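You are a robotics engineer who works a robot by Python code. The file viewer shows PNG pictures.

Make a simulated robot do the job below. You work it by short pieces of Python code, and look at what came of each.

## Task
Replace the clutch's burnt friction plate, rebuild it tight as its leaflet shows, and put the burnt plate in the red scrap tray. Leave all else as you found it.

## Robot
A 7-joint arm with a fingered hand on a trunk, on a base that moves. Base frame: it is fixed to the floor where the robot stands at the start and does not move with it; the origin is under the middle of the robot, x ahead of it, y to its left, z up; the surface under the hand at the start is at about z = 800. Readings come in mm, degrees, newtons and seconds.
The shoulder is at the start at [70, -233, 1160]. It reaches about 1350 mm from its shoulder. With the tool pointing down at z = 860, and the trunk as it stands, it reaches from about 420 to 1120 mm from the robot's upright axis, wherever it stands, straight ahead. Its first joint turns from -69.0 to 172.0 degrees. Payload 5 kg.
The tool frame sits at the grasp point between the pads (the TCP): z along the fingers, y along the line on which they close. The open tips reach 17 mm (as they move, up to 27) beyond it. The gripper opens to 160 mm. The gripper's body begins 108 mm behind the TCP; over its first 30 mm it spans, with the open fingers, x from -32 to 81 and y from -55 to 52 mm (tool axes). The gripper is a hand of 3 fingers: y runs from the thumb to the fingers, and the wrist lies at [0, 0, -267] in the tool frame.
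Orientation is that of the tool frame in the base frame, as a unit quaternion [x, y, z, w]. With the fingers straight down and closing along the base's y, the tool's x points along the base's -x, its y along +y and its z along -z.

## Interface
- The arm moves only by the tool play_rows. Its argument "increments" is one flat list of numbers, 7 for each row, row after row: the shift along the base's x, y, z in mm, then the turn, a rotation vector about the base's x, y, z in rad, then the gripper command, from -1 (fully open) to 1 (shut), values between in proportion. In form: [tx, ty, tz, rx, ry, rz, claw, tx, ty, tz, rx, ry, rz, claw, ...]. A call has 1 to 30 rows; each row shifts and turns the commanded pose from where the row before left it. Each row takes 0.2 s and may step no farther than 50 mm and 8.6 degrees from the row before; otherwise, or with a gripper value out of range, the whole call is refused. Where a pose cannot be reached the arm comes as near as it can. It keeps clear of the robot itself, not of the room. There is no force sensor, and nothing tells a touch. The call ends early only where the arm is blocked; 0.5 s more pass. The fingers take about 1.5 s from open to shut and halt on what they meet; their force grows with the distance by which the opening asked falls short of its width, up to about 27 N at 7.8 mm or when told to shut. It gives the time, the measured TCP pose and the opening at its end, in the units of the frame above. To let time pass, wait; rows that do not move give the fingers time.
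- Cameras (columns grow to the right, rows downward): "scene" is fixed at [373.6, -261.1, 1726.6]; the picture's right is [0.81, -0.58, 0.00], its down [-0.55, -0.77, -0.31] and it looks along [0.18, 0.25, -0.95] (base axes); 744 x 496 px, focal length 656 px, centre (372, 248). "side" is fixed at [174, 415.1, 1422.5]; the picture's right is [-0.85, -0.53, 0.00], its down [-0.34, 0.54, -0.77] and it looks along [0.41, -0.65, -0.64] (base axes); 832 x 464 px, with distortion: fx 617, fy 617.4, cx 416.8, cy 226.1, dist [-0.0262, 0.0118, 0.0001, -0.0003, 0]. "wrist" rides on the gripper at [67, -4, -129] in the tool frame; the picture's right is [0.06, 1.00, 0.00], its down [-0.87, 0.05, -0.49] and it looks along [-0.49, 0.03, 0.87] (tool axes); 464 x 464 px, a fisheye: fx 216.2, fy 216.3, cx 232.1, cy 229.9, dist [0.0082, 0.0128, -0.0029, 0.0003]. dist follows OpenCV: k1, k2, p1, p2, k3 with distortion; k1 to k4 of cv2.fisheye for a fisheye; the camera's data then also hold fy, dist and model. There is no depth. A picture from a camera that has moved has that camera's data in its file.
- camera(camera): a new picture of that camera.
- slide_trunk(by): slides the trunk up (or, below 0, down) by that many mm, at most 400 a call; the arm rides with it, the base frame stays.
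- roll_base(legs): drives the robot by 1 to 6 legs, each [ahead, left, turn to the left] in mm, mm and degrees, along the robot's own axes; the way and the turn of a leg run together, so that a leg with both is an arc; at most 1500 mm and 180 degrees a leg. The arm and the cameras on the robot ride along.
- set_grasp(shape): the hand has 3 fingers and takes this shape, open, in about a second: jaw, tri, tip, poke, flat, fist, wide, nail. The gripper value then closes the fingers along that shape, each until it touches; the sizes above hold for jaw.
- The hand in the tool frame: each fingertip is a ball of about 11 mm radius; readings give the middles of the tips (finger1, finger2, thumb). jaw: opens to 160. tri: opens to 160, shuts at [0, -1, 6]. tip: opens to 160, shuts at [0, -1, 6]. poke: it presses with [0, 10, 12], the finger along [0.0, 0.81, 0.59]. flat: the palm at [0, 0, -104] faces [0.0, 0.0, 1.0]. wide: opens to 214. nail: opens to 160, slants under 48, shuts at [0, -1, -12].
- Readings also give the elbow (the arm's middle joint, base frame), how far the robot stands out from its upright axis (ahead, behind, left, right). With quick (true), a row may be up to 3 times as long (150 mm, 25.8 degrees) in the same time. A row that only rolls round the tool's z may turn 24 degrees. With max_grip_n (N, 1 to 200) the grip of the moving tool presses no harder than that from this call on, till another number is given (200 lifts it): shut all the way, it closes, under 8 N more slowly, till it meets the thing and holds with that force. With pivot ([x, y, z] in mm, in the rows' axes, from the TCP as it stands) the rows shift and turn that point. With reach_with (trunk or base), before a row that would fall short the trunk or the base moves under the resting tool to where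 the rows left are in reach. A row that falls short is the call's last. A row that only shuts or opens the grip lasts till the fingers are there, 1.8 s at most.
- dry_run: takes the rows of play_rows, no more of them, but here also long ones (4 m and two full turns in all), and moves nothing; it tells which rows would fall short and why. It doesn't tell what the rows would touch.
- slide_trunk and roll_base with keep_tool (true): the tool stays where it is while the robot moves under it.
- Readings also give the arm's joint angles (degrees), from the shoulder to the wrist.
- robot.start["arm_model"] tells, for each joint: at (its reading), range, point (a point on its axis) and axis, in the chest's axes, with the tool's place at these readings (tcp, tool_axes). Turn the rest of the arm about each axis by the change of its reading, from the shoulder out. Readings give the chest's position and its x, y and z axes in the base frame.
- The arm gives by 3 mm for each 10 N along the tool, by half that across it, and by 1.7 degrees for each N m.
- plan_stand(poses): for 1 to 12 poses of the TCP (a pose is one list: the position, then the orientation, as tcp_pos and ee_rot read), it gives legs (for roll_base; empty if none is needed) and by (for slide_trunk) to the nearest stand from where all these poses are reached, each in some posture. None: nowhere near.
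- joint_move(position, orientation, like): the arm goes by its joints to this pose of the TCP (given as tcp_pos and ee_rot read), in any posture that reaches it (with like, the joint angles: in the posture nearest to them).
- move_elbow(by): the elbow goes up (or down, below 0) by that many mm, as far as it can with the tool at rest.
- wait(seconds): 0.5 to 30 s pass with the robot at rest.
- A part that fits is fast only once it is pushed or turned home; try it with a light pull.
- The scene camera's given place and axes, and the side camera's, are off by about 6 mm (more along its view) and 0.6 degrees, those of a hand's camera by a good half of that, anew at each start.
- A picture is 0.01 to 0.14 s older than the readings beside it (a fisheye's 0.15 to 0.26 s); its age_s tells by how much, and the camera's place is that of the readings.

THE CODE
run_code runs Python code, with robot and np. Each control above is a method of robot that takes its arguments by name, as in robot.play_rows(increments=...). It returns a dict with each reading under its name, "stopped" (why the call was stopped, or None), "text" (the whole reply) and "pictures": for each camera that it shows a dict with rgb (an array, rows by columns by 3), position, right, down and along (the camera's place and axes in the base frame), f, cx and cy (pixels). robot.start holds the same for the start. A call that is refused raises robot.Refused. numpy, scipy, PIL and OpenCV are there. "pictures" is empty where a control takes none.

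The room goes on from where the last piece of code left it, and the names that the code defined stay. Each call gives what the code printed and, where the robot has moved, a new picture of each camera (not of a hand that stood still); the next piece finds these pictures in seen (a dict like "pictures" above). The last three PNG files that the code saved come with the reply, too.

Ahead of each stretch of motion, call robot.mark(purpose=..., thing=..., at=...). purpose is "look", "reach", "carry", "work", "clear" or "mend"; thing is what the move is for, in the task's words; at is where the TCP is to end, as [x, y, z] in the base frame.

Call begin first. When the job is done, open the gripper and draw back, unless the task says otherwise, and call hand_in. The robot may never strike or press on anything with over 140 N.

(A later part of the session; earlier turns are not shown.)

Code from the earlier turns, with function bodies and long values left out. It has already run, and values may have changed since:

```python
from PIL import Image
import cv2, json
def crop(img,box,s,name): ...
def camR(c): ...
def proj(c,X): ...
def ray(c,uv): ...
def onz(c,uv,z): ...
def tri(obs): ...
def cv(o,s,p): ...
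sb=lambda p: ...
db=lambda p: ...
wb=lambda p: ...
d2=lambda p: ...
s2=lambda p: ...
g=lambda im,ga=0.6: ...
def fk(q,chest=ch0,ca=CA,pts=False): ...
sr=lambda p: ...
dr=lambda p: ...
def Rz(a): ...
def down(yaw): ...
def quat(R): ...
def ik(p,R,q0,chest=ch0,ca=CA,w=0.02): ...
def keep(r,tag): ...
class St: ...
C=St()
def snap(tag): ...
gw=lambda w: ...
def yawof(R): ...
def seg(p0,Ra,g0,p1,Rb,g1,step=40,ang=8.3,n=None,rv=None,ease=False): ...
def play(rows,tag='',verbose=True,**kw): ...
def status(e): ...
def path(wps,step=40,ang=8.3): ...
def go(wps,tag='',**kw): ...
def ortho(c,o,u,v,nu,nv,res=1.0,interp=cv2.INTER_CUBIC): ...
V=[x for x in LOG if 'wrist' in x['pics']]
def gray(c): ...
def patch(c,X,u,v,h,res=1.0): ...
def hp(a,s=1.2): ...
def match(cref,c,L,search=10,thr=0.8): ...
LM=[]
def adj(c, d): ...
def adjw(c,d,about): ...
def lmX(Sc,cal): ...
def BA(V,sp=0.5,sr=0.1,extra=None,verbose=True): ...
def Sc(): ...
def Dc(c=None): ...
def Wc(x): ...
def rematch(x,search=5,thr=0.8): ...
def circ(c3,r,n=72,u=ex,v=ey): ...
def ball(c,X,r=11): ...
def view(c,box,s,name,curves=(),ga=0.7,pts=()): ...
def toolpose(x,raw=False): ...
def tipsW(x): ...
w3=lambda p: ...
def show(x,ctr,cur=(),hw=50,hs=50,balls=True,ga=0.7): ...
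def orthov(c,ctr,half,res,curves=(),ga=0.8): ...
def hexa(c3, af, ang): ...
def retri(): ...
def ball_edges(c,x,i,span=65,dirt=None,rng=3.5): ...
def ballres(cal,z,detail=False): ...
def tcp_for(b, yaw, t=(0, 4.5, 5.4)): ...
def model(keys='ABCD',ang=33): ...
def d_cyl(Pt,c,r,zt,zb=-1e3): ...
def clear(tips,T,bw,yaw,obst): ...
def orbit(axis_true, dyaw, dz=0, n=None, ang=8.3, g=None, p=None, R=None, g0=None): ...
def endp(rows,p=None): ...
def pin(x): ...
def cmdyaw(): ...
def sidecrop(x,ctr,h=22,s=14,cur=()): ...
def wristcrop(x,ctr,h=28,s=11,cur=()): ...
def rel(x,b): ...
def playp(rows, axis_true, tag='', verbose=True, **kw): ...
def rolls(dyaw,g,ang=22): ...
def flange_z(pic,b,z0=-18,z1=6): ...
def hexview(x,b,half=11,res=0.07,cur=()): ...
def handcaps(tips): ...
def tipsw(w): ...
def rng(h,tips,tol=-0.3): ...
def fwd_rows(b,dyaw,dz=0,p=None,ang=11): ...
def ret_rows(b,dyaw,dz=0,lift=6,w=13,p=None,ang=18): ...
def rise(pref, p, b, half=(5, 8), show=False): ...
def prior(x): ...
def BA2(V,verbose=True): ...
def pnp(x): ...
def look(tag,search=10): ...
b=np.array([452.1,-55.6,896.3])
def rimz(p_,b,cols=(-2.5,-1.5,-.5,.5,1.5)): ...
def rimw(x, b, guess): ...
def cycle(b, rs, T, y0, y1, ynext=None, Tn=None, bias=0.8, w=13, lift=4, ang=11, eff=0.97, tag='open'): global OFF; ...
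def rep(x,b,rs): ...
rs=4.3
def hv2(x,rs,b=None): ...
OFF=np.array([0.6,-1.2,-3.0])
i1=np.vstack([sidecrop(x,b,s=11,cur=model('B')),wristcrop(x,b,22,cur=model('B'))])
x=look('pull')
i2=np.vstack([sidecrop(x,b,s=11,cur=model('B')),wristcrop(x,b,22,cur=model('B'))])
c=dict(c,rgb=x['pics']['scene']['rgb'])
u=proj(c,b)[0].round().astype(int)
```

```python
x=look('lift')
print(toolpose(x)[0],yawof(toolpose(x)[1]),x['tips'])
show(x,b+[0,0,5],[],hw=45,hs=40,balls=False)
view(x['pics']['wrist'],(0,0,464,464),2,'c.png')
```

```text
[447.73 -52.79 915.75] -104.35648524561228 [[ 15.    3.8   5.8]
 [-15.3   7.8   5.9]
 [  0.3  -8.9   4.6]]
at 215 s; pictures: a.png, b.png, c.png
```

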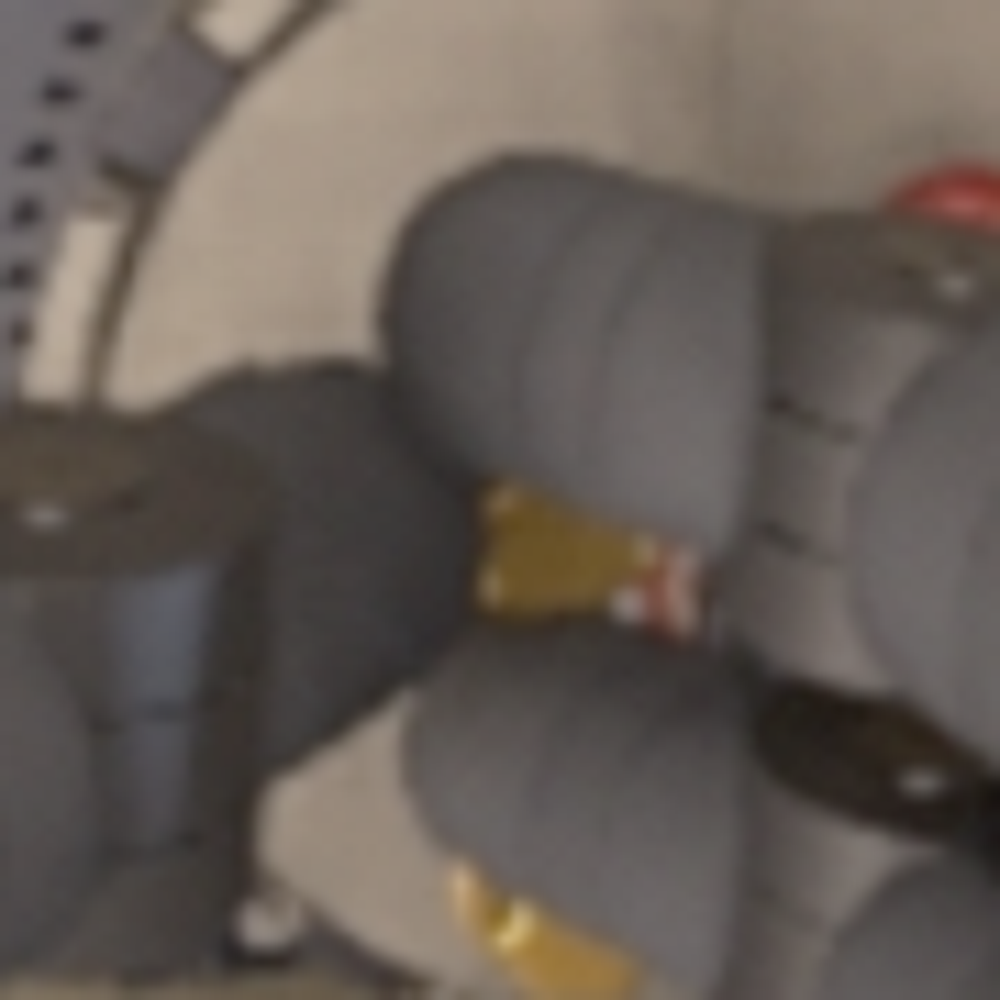

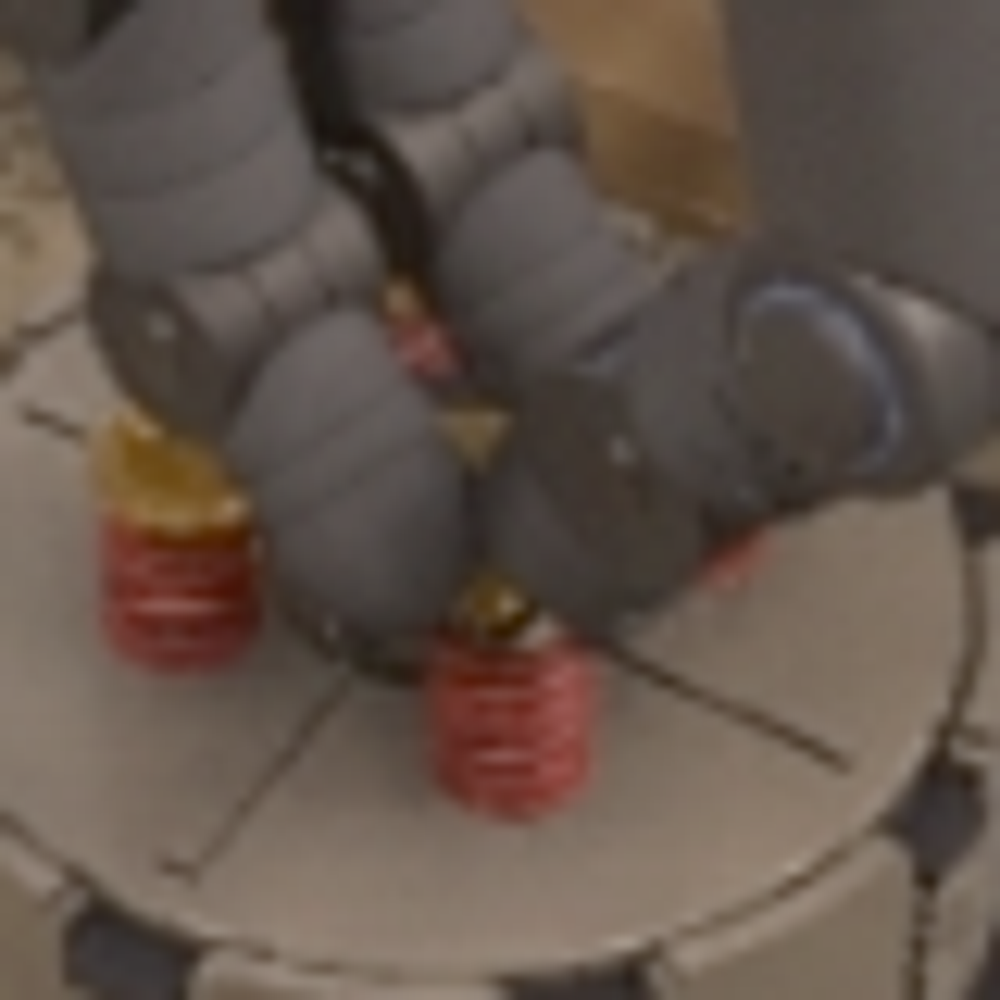

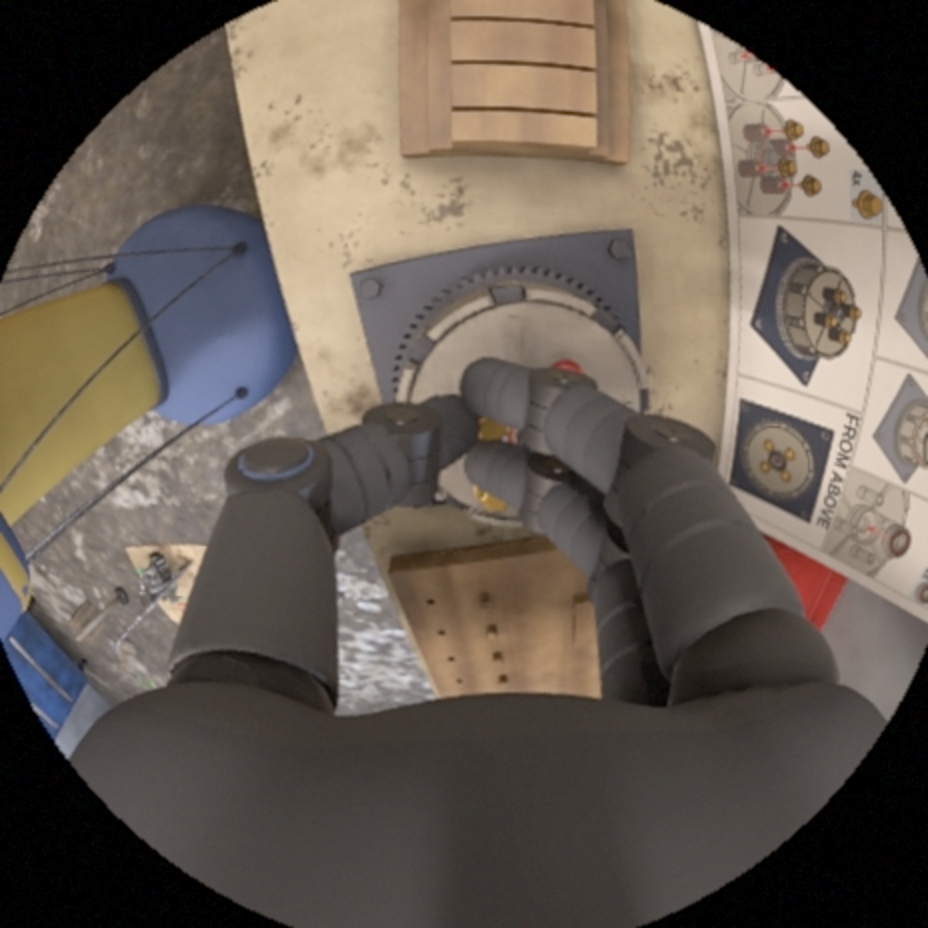

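```python
ctr=np.array([450,-315,819.5])
a=orthov(Sc(),ctr,125,0.25,[],0.8); b_=orthov(Dc(),ctr,125,0.25,[],0.8)
Image.fromarray(a).save('a.png'); Image.fromarray(b_).save('b.png')
Image.fromarray(orthov(Wc(x),ctr,125,0.25,[],0.8)).save('c.png')
print(LM.keys() if isinstance(LM,dict) else LM)
print([(v['tag'],round(yawof(toolpose(v)[1]))) for v in V])
```

```text
h': 13, 'pl': 'leaf', 'ref': 'scene', 'uv': array([498.32, 279.43])}, {'X': array([678.72, -48.87, 916.47]), 'u': array([-0., -1., -0.]), 'v': array([0.51, 0.  , 0.86]), 'h': 13, 'pl': 'leaf', 'ref': 'scene', 'uv': array([462.29, 186.82])}, {'X': array([657.4 ,  23.16, 878.12]), 'u': array([-0., -1., -0.]), 'v': array([0.51, 0.  , 0.86]), 'h': 13, 'pl': 'leaf', 'ref': 'scene', 'uv': array([414.91, 167.61])}, {'X': array([688.92, 123.98, 931.6 ]), 'u': array([-0., -1., -0.]), 'v': array([0.51, 0.  , 0.86]), 'h': 13, 'pl': 'leaf', 'ref': 'scene', 'uv': array([391.85,  84.78])}, {'X': array([687.94, -10.94, 931.97]), 'u': array([-0., -1., -0.]), 'v': array([0.51, 0.  , 0.86]), 'h': 13, 'pl': 'leaf', 'ref': 'scene', 'uv': array([451.64, 157.07])}, {'X': array([ 698.65, -174.81,  953.22]), 'u': array([-0., -1., -0.]), 'v': array([0.51, 0.  , 0.86]), 'h': 13, 'pl': 'leaf', 'ref': 'scene', 'uv': array([542.17, 242.33])}, {'X': array([688.24,  98.99, 930.8 ]), 'u': array([-0., -1., -0.]), 'v': array([0.51, 0.  , 0.86]), 'h': 13, 'pl': 'leaf', 'ref': 'scene', 'uv': array([402.26,  98.28])}, {'X': array([687.26, -34.91, 931.17]), 'u': array([-0., -1., -0.]), 'v': array([0.51, 0.  , 0.86]), 'h': 13, 'pl': 'leaf', 'ref': 'scene', 'uv': array([462.37, 170.99])}, {'X': array([669.39, 101.07, 897.84]), 'u': array([-0., -1., -0.]), 'v': array([0.51, 0.  , 0.86]), 'h': 13, 'pl': 'leaf', 'ref': 'scene', 'uv': array([389.45, 116.35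])}, {'X': array([667.91, -33.84, 897.36]), 'u': array([-0., -1., -0.]), 'v': array([0.51, 0.  , 0.86]), 'h': 13, 'pl': 'leaf', 'ref': 'scene', 'uv': array([447.27, 188.44])}, {'X': array([670.37, 168.04, 898.52]), 'u': array([-0., -1., -0.]), 'v': array([0.51, 0.  , 0.86]), 'h': 13, 'pl': 'leaf', 'ref': 'scene', 'uv': array([362.39,  82.18])}, {'X': array([ 699.64, -107.89,  953.91]), 'u': array([-0., -1., -0.]), 'v': array([0.51, 0.  , 0.86]), 'h': 13, 'pl': 'leaf', 'ref': 'scene', 'uv': array([508.44, 201.02])}, {'X': array([668.9 ,  34.11, 898.03]), 'u': array([-0., -1., -0.]), 'v': array([0.51, 0.  , 0.86]), 'h': 13, 'pl': 'leaf', 'ref': 'scene', 'uv': array([417.79, 151.25])}, {'X': array([ 667.42, -100.77,  897.55]), 'u': array([-0., -1., -0.]), 'v': array([0.51, 0.  , 0.86]), 'h': 13, 'pl': 'leaf', 'ref': 'scene', 'uv': array([477.77, 226.01])}, {'X': array([ 682.94, -151.77,  925.43]), 'u': array([-0., -1., -0.]), 'v': array([0.51, 0.  , 0.86]), 'h': 13, 'pl': 'leaf', 'ref': 'scene', 'uv': array([515.63, 242.23])}, {'X': array([634.82,  59.23, 838.14]), 'u': array([-0., -1., -0.]), 'v': array([0.51, 0.  , 0.86]), 'h': 13, 'pl': 'leaf', 'ref': 'scene', 'uv': array([386.01, 169.23])}, {'X': array([ 657.27, -131.69,  880.3 ]), 'u': array([-0., -1., -0.]), 'v': array([0.51, 0.  , 0.86]), 'h': 13, 'pl': 'leaf', 'ref': 'scene', 'uv': array([484.18, 252.  ])}, {'X': array([700.17, 100.94, 951.6 ]), 'u': array([-0., -1., -0.]), 'v': array([0.51, 0.  , 0.86]), 'h': 13, 'pl': 'leaf', 'ref': 'scene', 'uv': array([409.32,  84.54])}, {'X': array([633.67, 106.21, 835.4 ]), 'u': array([-0., -1., -0.]), 'v': array([0.51, 0.  , 0.86]), 'h': 13, 'pl': 'leaf', 'ref': 'scene', 'uv': array([366.74, 147.15])}, {'X': array([644.69, -17.75, 856.57]), 'u': array([-0., -1., -0.]), 'v': array([0.51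, 0.  , 0.86]), 'h': 13, 'pl': 'leaf', 'ref': 'scene', 'uv': array([424.04, 200.15])}, {'X': array([699.68,  33.98, 951.78]), 'u': array([-0., -1., -0.]), 'v': array([0.51, 0.  , 0.86]), 'h': 13, 'pl': 'leaf', 'ref': 'scene', 'uv': array([439.53, 120.65])}, {'X': array([629.12,  27.28, 828.7 ]), 'u': array([-0., -1., -0.]), 'v': array([0.51, 0.  , 0.86]), 'h': 13, 'pl': 'leaf', 'ref': 'scene', 'uv': array([395.53, 190.06])}, {'X': array([700.13, -40.96, 953.72]), 'u': array([-0., -1., -0.]), 'v': array([0.51, 0.  , 0.86]), 'h': 13, 'pl': 'leaf', 'ref': 'scene', 'uv': array([475.56, 161.76])}, {'X': array([685.93,  54.03, 927.45]), 'u': array([-0., -1., -0.]), 'v': array([0.51, 0.  , 0.86]), 'h': 13, 'pl': 'leaf', 'ref': 'scene', 'uv': array([420.56, 124.1 ])}, {'X': array([700.67, 168.91, 951.41]), 'u': array([-0., -1., -0.]), 'v': array([0.51, 0.  , 0.86]), 'h': 13, 'pl': 'leaf', 'ref': 'scene', 'uv': array([379.81,  49.27])}, {'X': array([686.28,  34.04, 928.38]), 'u': array([-0., -1., -0.]), 'v': array([0.51, 0.  , 0.86]), 'h': 13, 'pl': 'leaf', 'ref': 'scene', 'uv': array([429.79, 134.36])}, {'X': array([ 634.4 , -136.6 ,  840.44]), 'u': array([-0., -1., -0.]), 'v': array([0.51, 0.  , 0.86]), 'h': 13, 'pl': 'leaf', 'ref': 'scene', 'uv': array([468.76, 272.51])}, {'X': array([687.94, -78.87, 933.02]), 'u': array([-0., -1., -0.]), 'v': array([0.51, 0.  , 0.86]), 'h': 13, 'pl': 'leaf', 'ref': 'scene', 'uv': array([483.95, 195.18])}, {'X': array([ 688.27, -100.85,  933.95]), 'u': array([-0., -1., -0.]), 'v': array([0.51, 0.  , 0.86]), 'h': 13, 'pl': 'leaf', 'ref': 'scene', 'uv': array([494.98, 207.54])}, {'X': array([638.01, -48.7 , 845.39]), 'u': array([-0., -1., -0.]), 'v': array([0.51, 0.  , 0.86]), 'h': 13, 'pl': 'leaf', 'ref': 'scene', 'uv': array([432.82, 222.02])},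 {'X': array([689.73, 166.96, 932.34]), 'u': array([-0., -1., -0.]), 'v': array([0.51, 0.  , 0.86]), 'h': 13, 'pl': 'leaf', 'ref': 'scene', 'uv': array([374.02,  62.33])}, {'X': array([663.08, 190.06, 885.45]), 'u': array([-0., -1., -0.]), 'v': array([0.51, 0.  , 0.86]), 'h': 13, 'pl': 'leaf', 'ref': 'scene', 'uv': array([349.6 ,  78.97])}, {'X': array([665.74,  78.09, 891.84]), 'u': array([-0., -1., -0.]), 'v': array([0.51, 0.  , 0.86]), 'h': 13, 'pl': 'leaf', 'ref': 'scene', 'uv': array([396.87, 131.54])}, {'X': array([684.44, 189.97, 922.74]), 'u': array([-0., -1., -0.]), 'v': array([0.51, 0.  , 0.86]), 'h': 13, 'pl': 'leaf', 'ref': 'scene', 'uv': array([361.35,  56.74])}, {'X': array([670.68, 142.04, 899.46]), 'u': array([-0., -1., -0.]), 'v': array([0.51, 0.  , 0.86]), 'h': 13, 'pl': 'leaf', 'ref': 'scene', 'uv': array([373.18,  94.61])}, {'X': array([669.22, -58.82, 900.03]), 'u': array([-0., -1., -0.]), 'v': array([0.51, 0.  , 0.86]), 'h': 13, 'pl': 'leaf', 'ref': 'scene', 'uv': array([459.64, 200.97])}, {'X': array([669.7 ,   8.12, 899.84]), 'u': array([-0., -1., -0.]), 'v': array([0.51, 0.  , 0.86]), 'h': 13, 'pl': 'leaf', 'ref': 'scene', 'uv': array([429.76, 164.21])}, {'X': array([ 384.94, -235.07,  819.45]), 'u': array([1., 0., 0.]), 'v': array([0., 1., 0.]), 'h': 6, 'pl': 'board', 'ref': 'scene', 'uv': array([365.23, 441.47])}, {'X': array([ 384.67, -274.64,  819.45]), 'u': array([1., 0., 0.]), 'v': array([0., 1., 0.]), 'h': 6, 'pl': 'board', 'ref': 'scene', 'uv': array([382.79, 467.18])}, {'X': array([ 384.4 , -314.31,  819.45]), 'u': array([1., 0., 0.]), 'v': array([0., 1., 0.]), 'h': 6, 'pl': 'board', 'ref': 'scene', 'uv': array([400.81, 493.56])}]
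[('start', 0), ('back', 0), ('appr1', -80), ('appr2c', -80), ('pre1b', -57), ('pre2b', -82), ('pre3', -82), ('pre4', -45), ('shut2', -45), ('turn1', 8), ('turn1b', 36), ('open', -66), ('fwd', 39), ('open', -66), ('fwd', 40), ('open', -61), ('fwd', 41), ('open', -61), ('fwd', 40), ('open', -61), ('fwd', 42), ('pull', 43), ('open', -26), ('shut', -26), ('lift', 14), ('open', -52), ('shut', -52), ('t', -31), ('t', -10), ('t', 9), ('t', 32), ('open', -32), ('shut', -32), ('pull', -32), ('pull2', -32), ('open', -29), ('fwd', 57), ('open', -68), ('mid', -5), ('fwd', 58), ('open', -68), ('fwd', 56), ('open', -68), ('fwd', 55), ('open', -68), ('fwd', 56), ('open', -70), ('fwd', 57), ('open', -70), ('fwd', 56), ('open', -69), ('fwd', 57), ('open', -70), ('fwd', 57), ('open', -70), ('lift', -25), ('open', -31), ('shut', -31), ('pull', -31), ('shut', -31), ('pull', -31), ('pull2', -31), ('rest', -31), ('fwd', 56), ('open', -69), ('mid', -27), ('fwd', 39), ('open', -37), ('shut', -37), ('lift', -22), ('open', -69), ('open', -69), ('open', -70), ('open', -69), ('open', -70), ('open', -26), ('shut', -26), ('lift', -11), ('open', -77), ('t', -51), ('t', -20), ('t', 10), ('t', 42), ('t', 147), ('t', -107), ('pull', -104), ('pull', -104), ('lift', -104)]
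at 215 s; pictures: a.png, b.png, c.png
```

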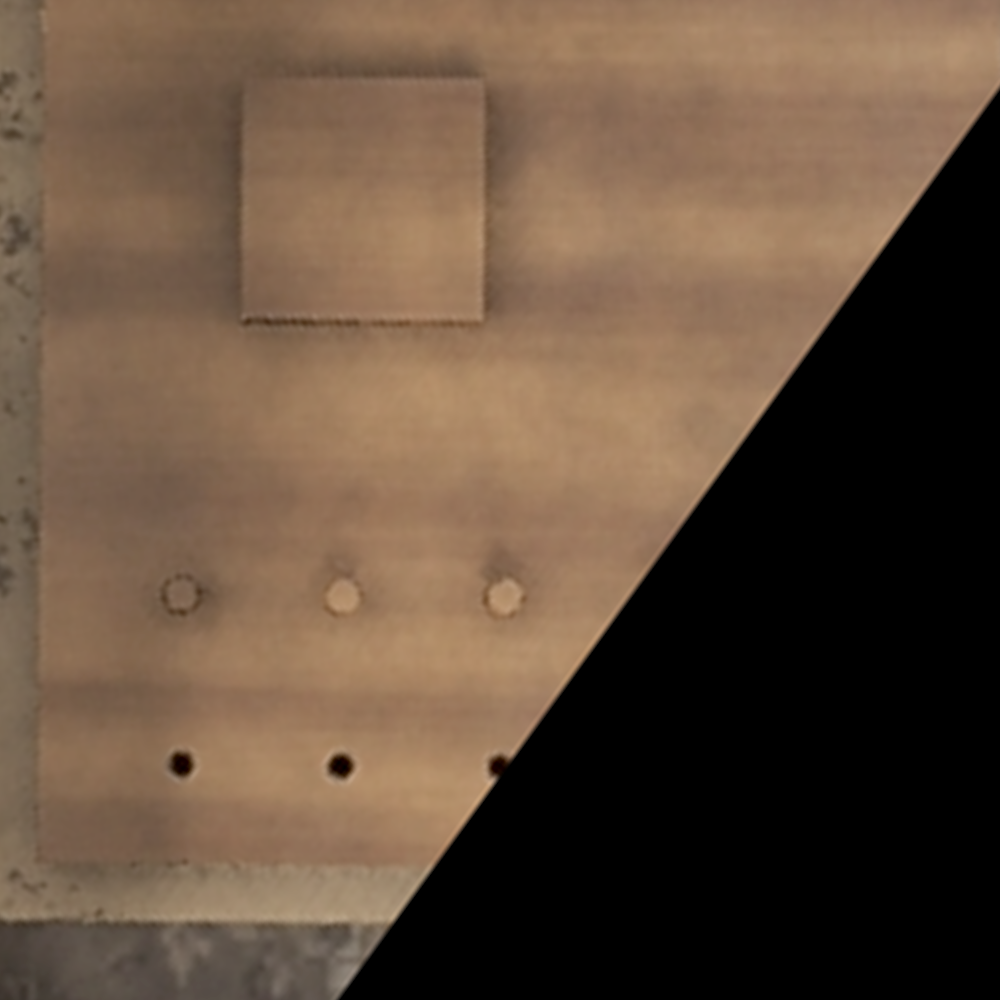

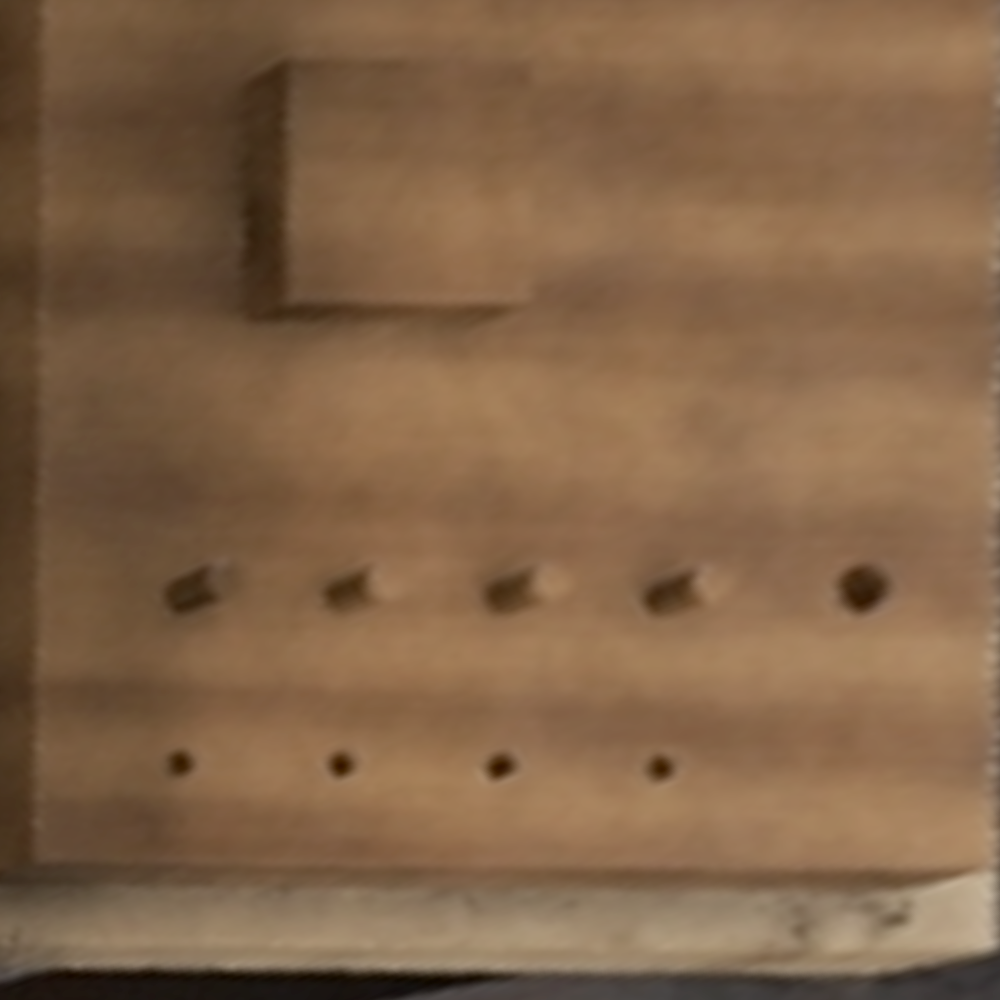

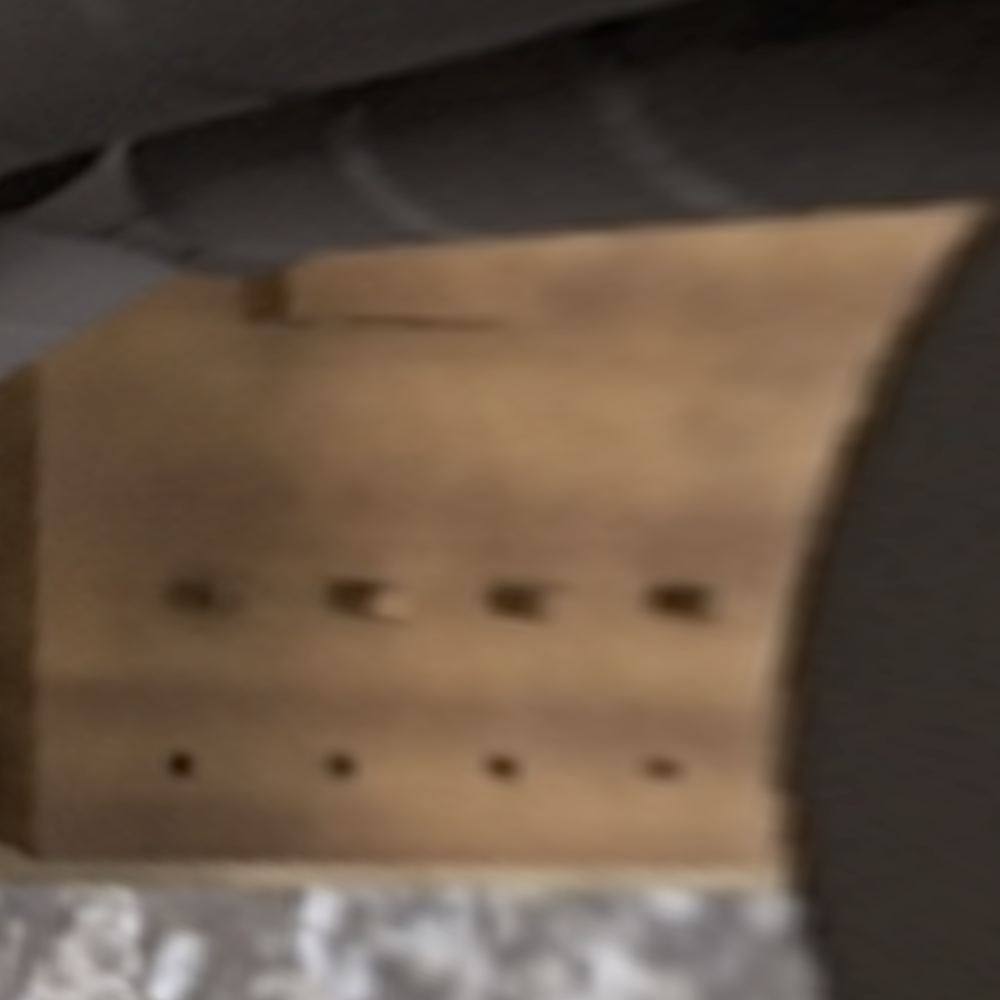

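```python
HOLES=[np.array([384.0,-235.2,819.5]),np.array([383.75,-275.2,819.5]),np.array([383.5,-315.1,819.5]),np.array([383.25,-355.1,819.5])]
PEGS=[np.array([426.0,-235.4,819.5]),np.array([425.8,-275.4,819.5]),np.array([425.6,-315.4,819.5]),np.array([425.4,-355.4,819.5])]
x0=x
robot.mark(purpose='carry',thing='clutch bolt',at=[447.8,-52.9,930])
e=play([[0,0,0,0,0,0,1]]*3,'ease',max_grip_n=4.5)
x=look('lift')
print(toolpose(x)[0],yawof(toolpose(x)[1]),x['tips'])
Image.fromarray(np.vstack([np.hstack([wristcrop(v,b+[0,0,10],22,11),sidecrop(v,b+[0,0,0],22,11)]) for v in (x0,x)])).save('a.png')
```

```text
ease t 215.6 pos [445.9 -53.3 915.1] err [-1.42 -0.82 -5.03] rerr [0.09 0.07 0.62] yaw -104.4 w 0.0 
   tips [[15.0, 3.8, 5.8], [-15.3, 7.8, 5.9], [0.3, -8.9, 4.6]] q [ 130.6   19.5 -129.5  116.5  -52.6   24.  -163.9]
[447.6  -53.07 915.87] -104.38483368256547 [[ 15.    3.8   5.8]
 [-15.3   7.8   5.9]
 [  0.3  -8.9   4.6]]
at 216 s; pictures: scene, wrist, side, a.png
```

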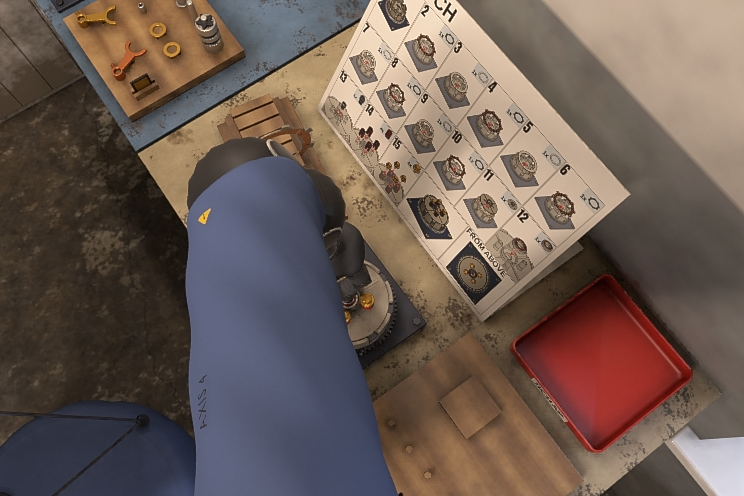

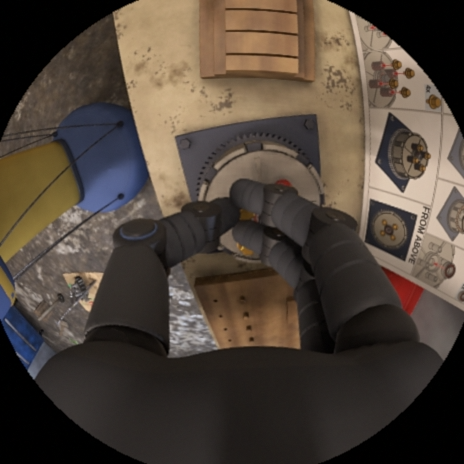

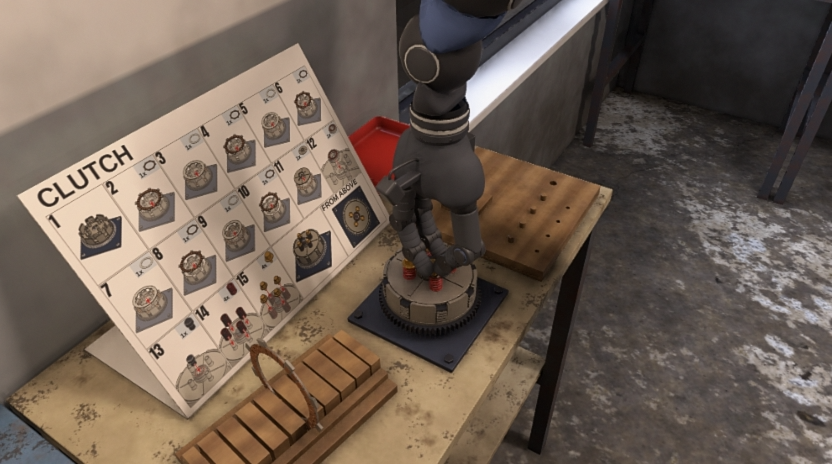

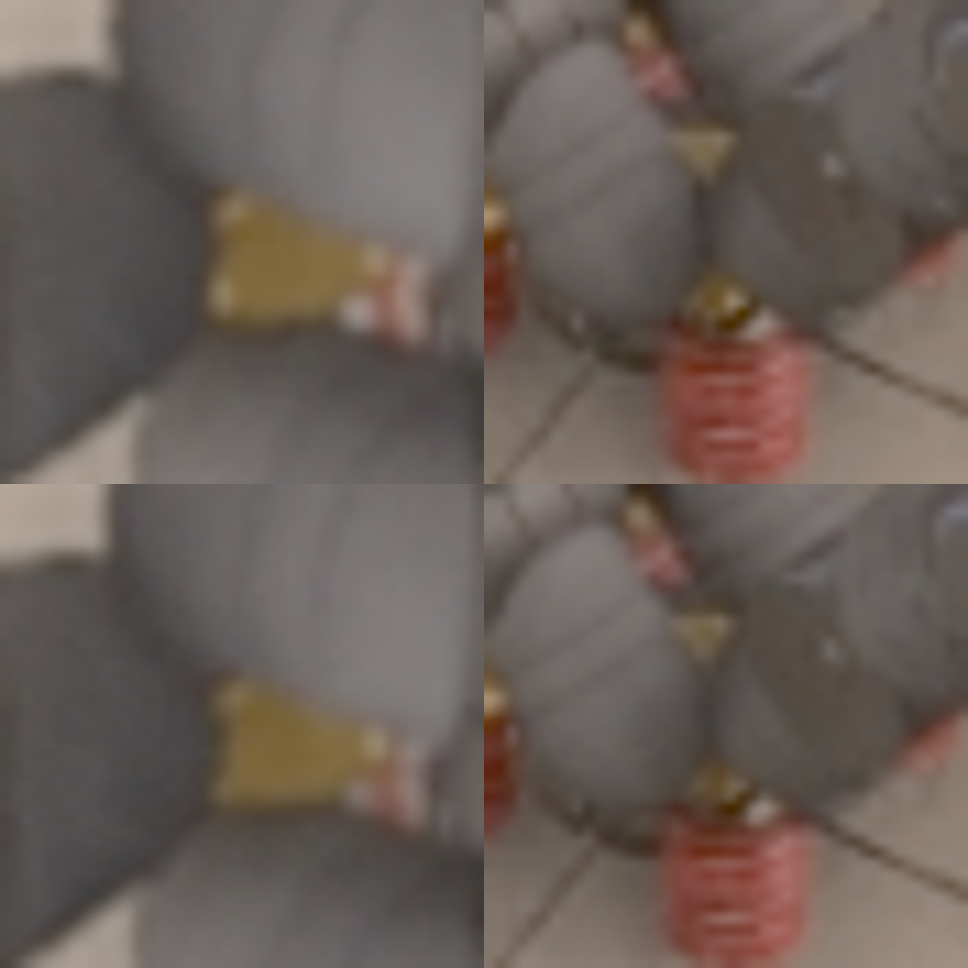

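```python
robot.mark(purpose='carry',thing='clutch bolt',at=[447.8,-52.9,937])
e=play([[0,0,3,0,0,0,1],[0,0,6,0,0,0,1],[0,0,7,0,0,0,1],[0,0,5,0,0,0,1],[0,0,0,0,0,0,1]],'up')
x=look('lift')
p,R=toolpose(x); print(p,yawof(R),x['tips'],p-C.p)
Image.fromarray(np.hstack([wristcrop(x,p+R@[0,4,8],25,14),sidecrop(x,p+R@[0,4,20],25,14)])).save('a.png')
```

```text
up t 216.7 pos [446.  -53.8 936.3] err [-1.32 -1.32 -4.83] rerr [0.09 0.07 0.62] yaw -104.4 w 0.0 
   tips [[15.0, 3.8, 5.8], [-15.3, 7.8, 5.9], [0.3, -8.9, 4.6]] q [ 132.1   19.9 -128.9  116.3  -53.5   25.8 -164.3]
[447.4  -53.89 934.27] -104.35644499386814 [[ 15.    3.8   5.8]
 [-15.3   7.8   5.9]
 [  0.3  -8.9   4.6]] [ 0.08 -1.42 -6.86]
at 217 s; pictures: scene, wrist, side, a.png
```

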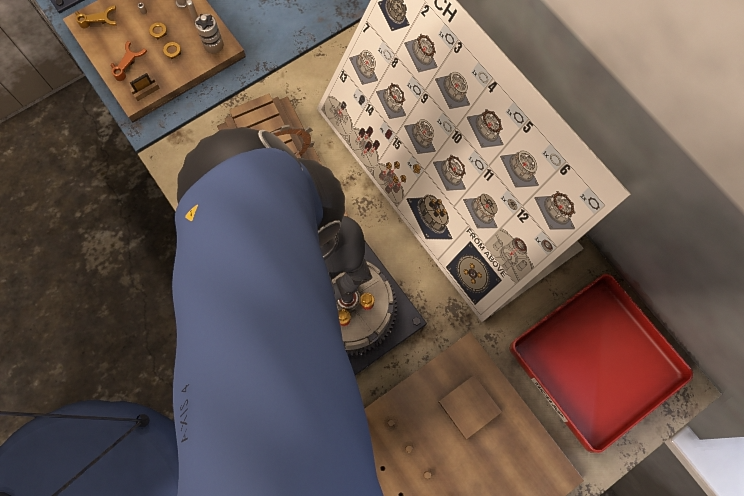

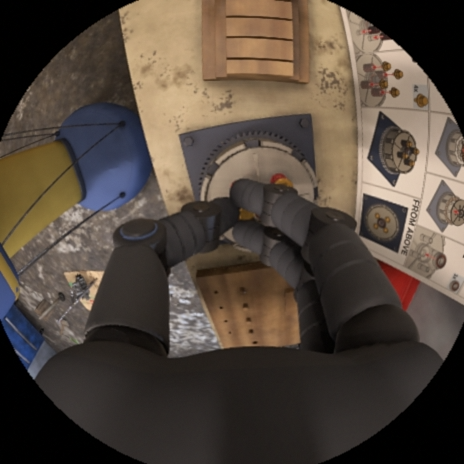

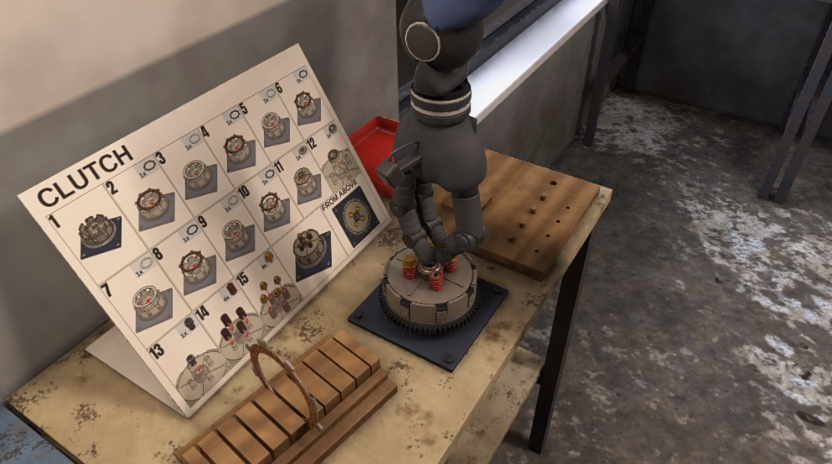

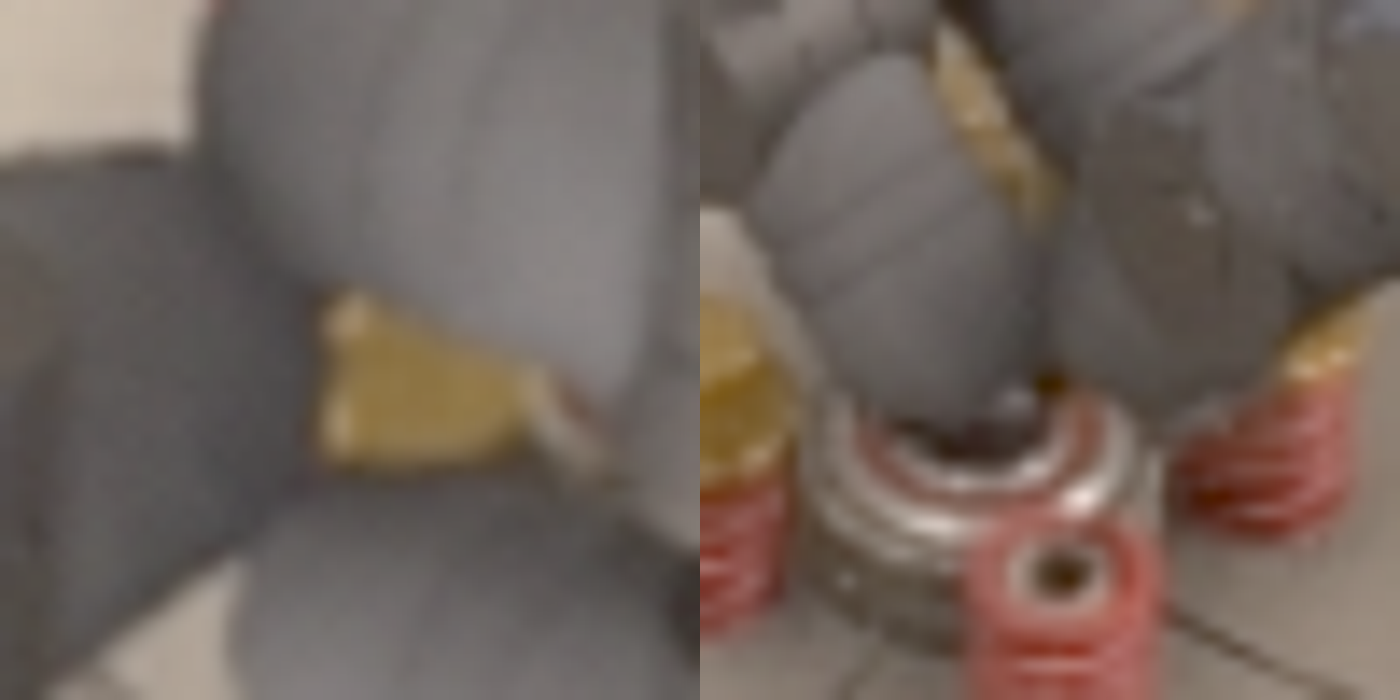

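```python
def toolcam(x):
    c=dict(Wc(x)); p,R=toolpose(x)
    c['position']=R.T@(c['position']-p)
    for k in ('right','down','along'): c[k]=R.T@np.array(c[k])
    return c
def toolview(x,z=6,half=16,res=0.08,cur=(),ctr=(0,4),ga=0.6):
    # plane z (tool) seen from the hand camera; right = tool +y, down = tool +x
    c=toolcam(x); n=int(2*half/res); o=np.array([ctr[0]-half,ctr[1]-half,z])
    im=g(ortho(c,o,(0,1,0),(1,0,0),n,n,res),ga).copy()
    for cu in cur:
        col=(0,255,0)
        if isinstance(cu,tuple): cu,col=cu
        d=cu-c['position']; Y=c['position']+d*((z-c['position'][2])/d[:,2:3])
        uv=np.c_[Y[:,1]-o[1],Y[:,0]-o[0]]/res
        cv2.polylines(im,[(uv*16).round().astype(np.int32)],False,col,1,cv2.LINE_AA,4)
    for t in range(-40,41,5):
        u=int((t-o[1])/res); v=int((t-o[0])/res)
        cv2.line(im,(u,0),(u,8 if t else 20),(0,255,255),1); cv2.line(im,(0,v),(8 if t else 20,v),(0,255,255),1)
    return im
vs=[V[i] for i in (-12,-9,-8,-7,-6,-5,-4,-1)]
print([(v['tag'],v['tips'][:,1].tolist(),toolpose(v)[0].round(1)) for v in vs])
ims=[toolview(v,7.5) for v in vs]
Image.fromarray(np.vstack([np.hstack(ims[:4]),np.hstack(ims[4:])])).save('a.png')
ims=[sidecrop(v,toolpose(v)[0]-[0,0,16],20,10) for v in vs]
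Image.fromarray(np.vstack([np.hstack(ims[:4]),np.hstack(ims[4:])])).save('b.png')
```

```text
[('open', [14.2, 15.2, -16.8], array([448.1, -55.2, 908.3])), ('t', [3.5, 6.9, -10.7], array([452.6, -60.3, 907.8])), ('t', [4.2, 6.6, -10.7], array([455. , -59.6, 908.7])), ('t', [4.2, 7.4, -10.1], array([455.8, -50.7, 908.8])), ('t', [3.4, 7.7, -10.6], array([447.4, -53.7, 908.2])), ('pull', [3.4, 7.7, -10.6], array([447.2, -53.9, 909.2])), ('pull', [3.8, 7.8, -8.9], array([447.8, -52.9, 915.7])), ('lift', [3.8, 7.8, -8.9], array([447.4, -53.9, 934.3]))]
at 217 s; pictures: a.png, b.png
```

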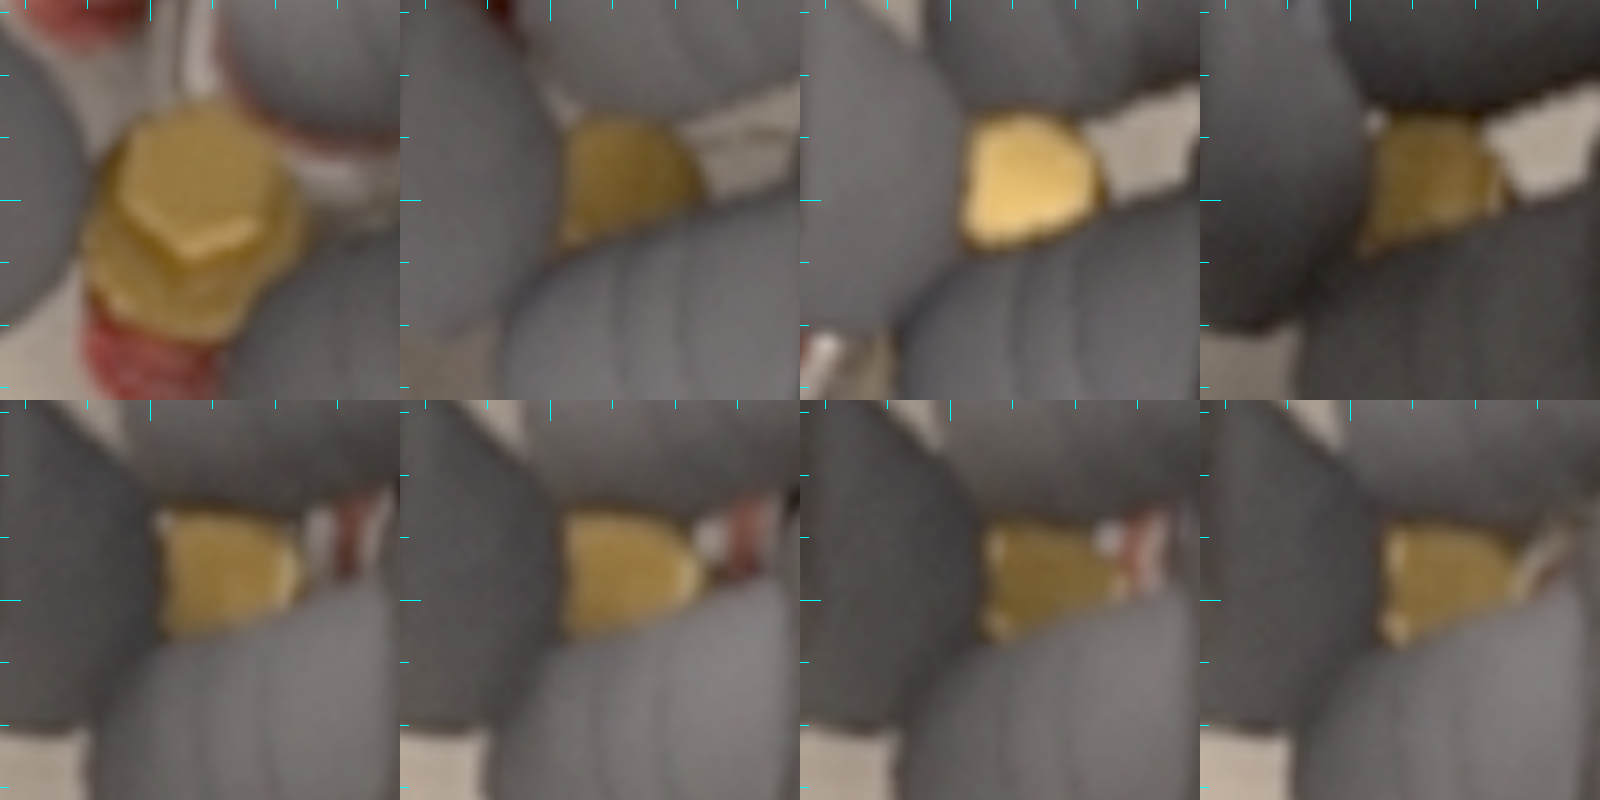

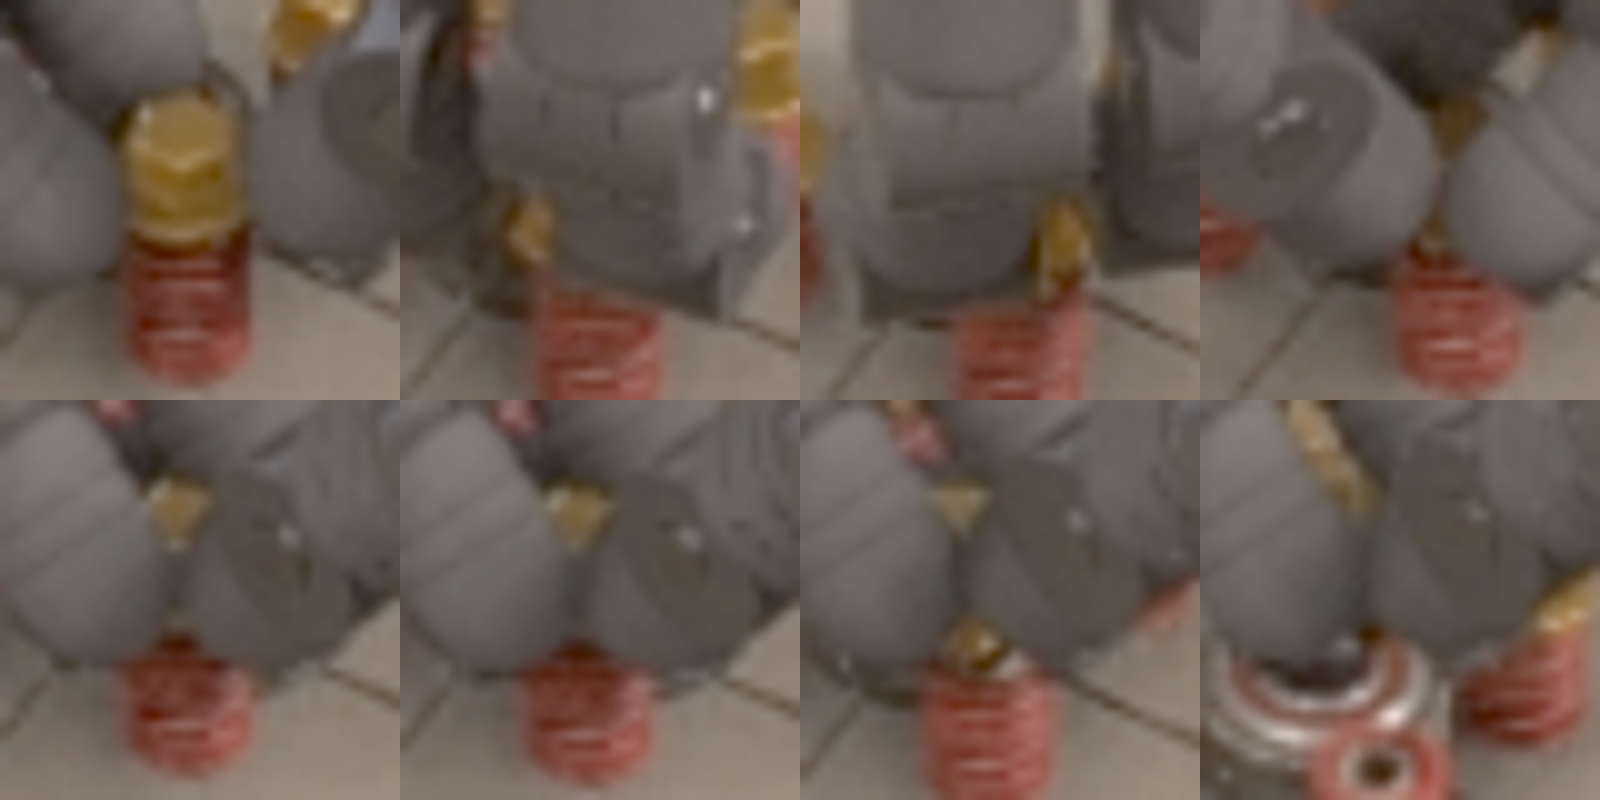

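```python
x=look('lift'); print(toolpose(x)[0]-C.p, toolpose(x)[0]-x['pos'])
print([(toolpose(v)[0]-v['pos']).round(1) for v in V[-12:]])
def avgpic(cam,n=6):
    ps=[robot.camera(camera=cam)['pictures'][cam] for i in range(n)]
    c=dict(ps[0]); c['rgb']=np.mean([p_['rgb'] for p_ in ps],0).round().astype(np.uint8); return c
sa=avgpic('side'); wa=avgpic('wrist')
def sv(pic,ctr,h=16,s=22,cur=(),ga=0.5):
    d=Dc(pic); u=proj(d,ctr)[0].round().astype(int); return view(d,(u[0]-h,u[1]-h,u[0]+h,u[1]+h),s,None,cur,ga)
Image.fromarray(np.hstack([sv(x0['pics']['side'],x0['pos']+[3,0,-20]),sv(sa,x['pos']+[3,0,-20])])).save('a.png')
xa=dict(x); xa['pics']=dict(x['pics']); xa['pics']['wrist']=wa
Image.fromarray(toolview(xa,7.5,20,0.05)).save('b.png')
```

```text
[ 0.09 -1.41 -6.84] [ 1.41 -0.08 -2.01]
[array([ 1.2, -0.7,  0. ]), array([ 0.8, -0.2, -0.8]), array([ 1.4, -1. , -0.8]), array([1.2, 0. , 0.2]), array([ 2.4, -0.4,  0.7]), array([-0.1,  0.4,  0.4]), array([0.5, 0.1, 0.3]), array([1.9, 0.4, 0.6]), array([1.8, 0.5, 0.6]), array([1.7, 0.2, 0.8]), array([ 1.4, -0.1, -2. ]), array([ 1.4, -0.1, -2. ])]
at 217 s; pictures: a.png, b.png
```

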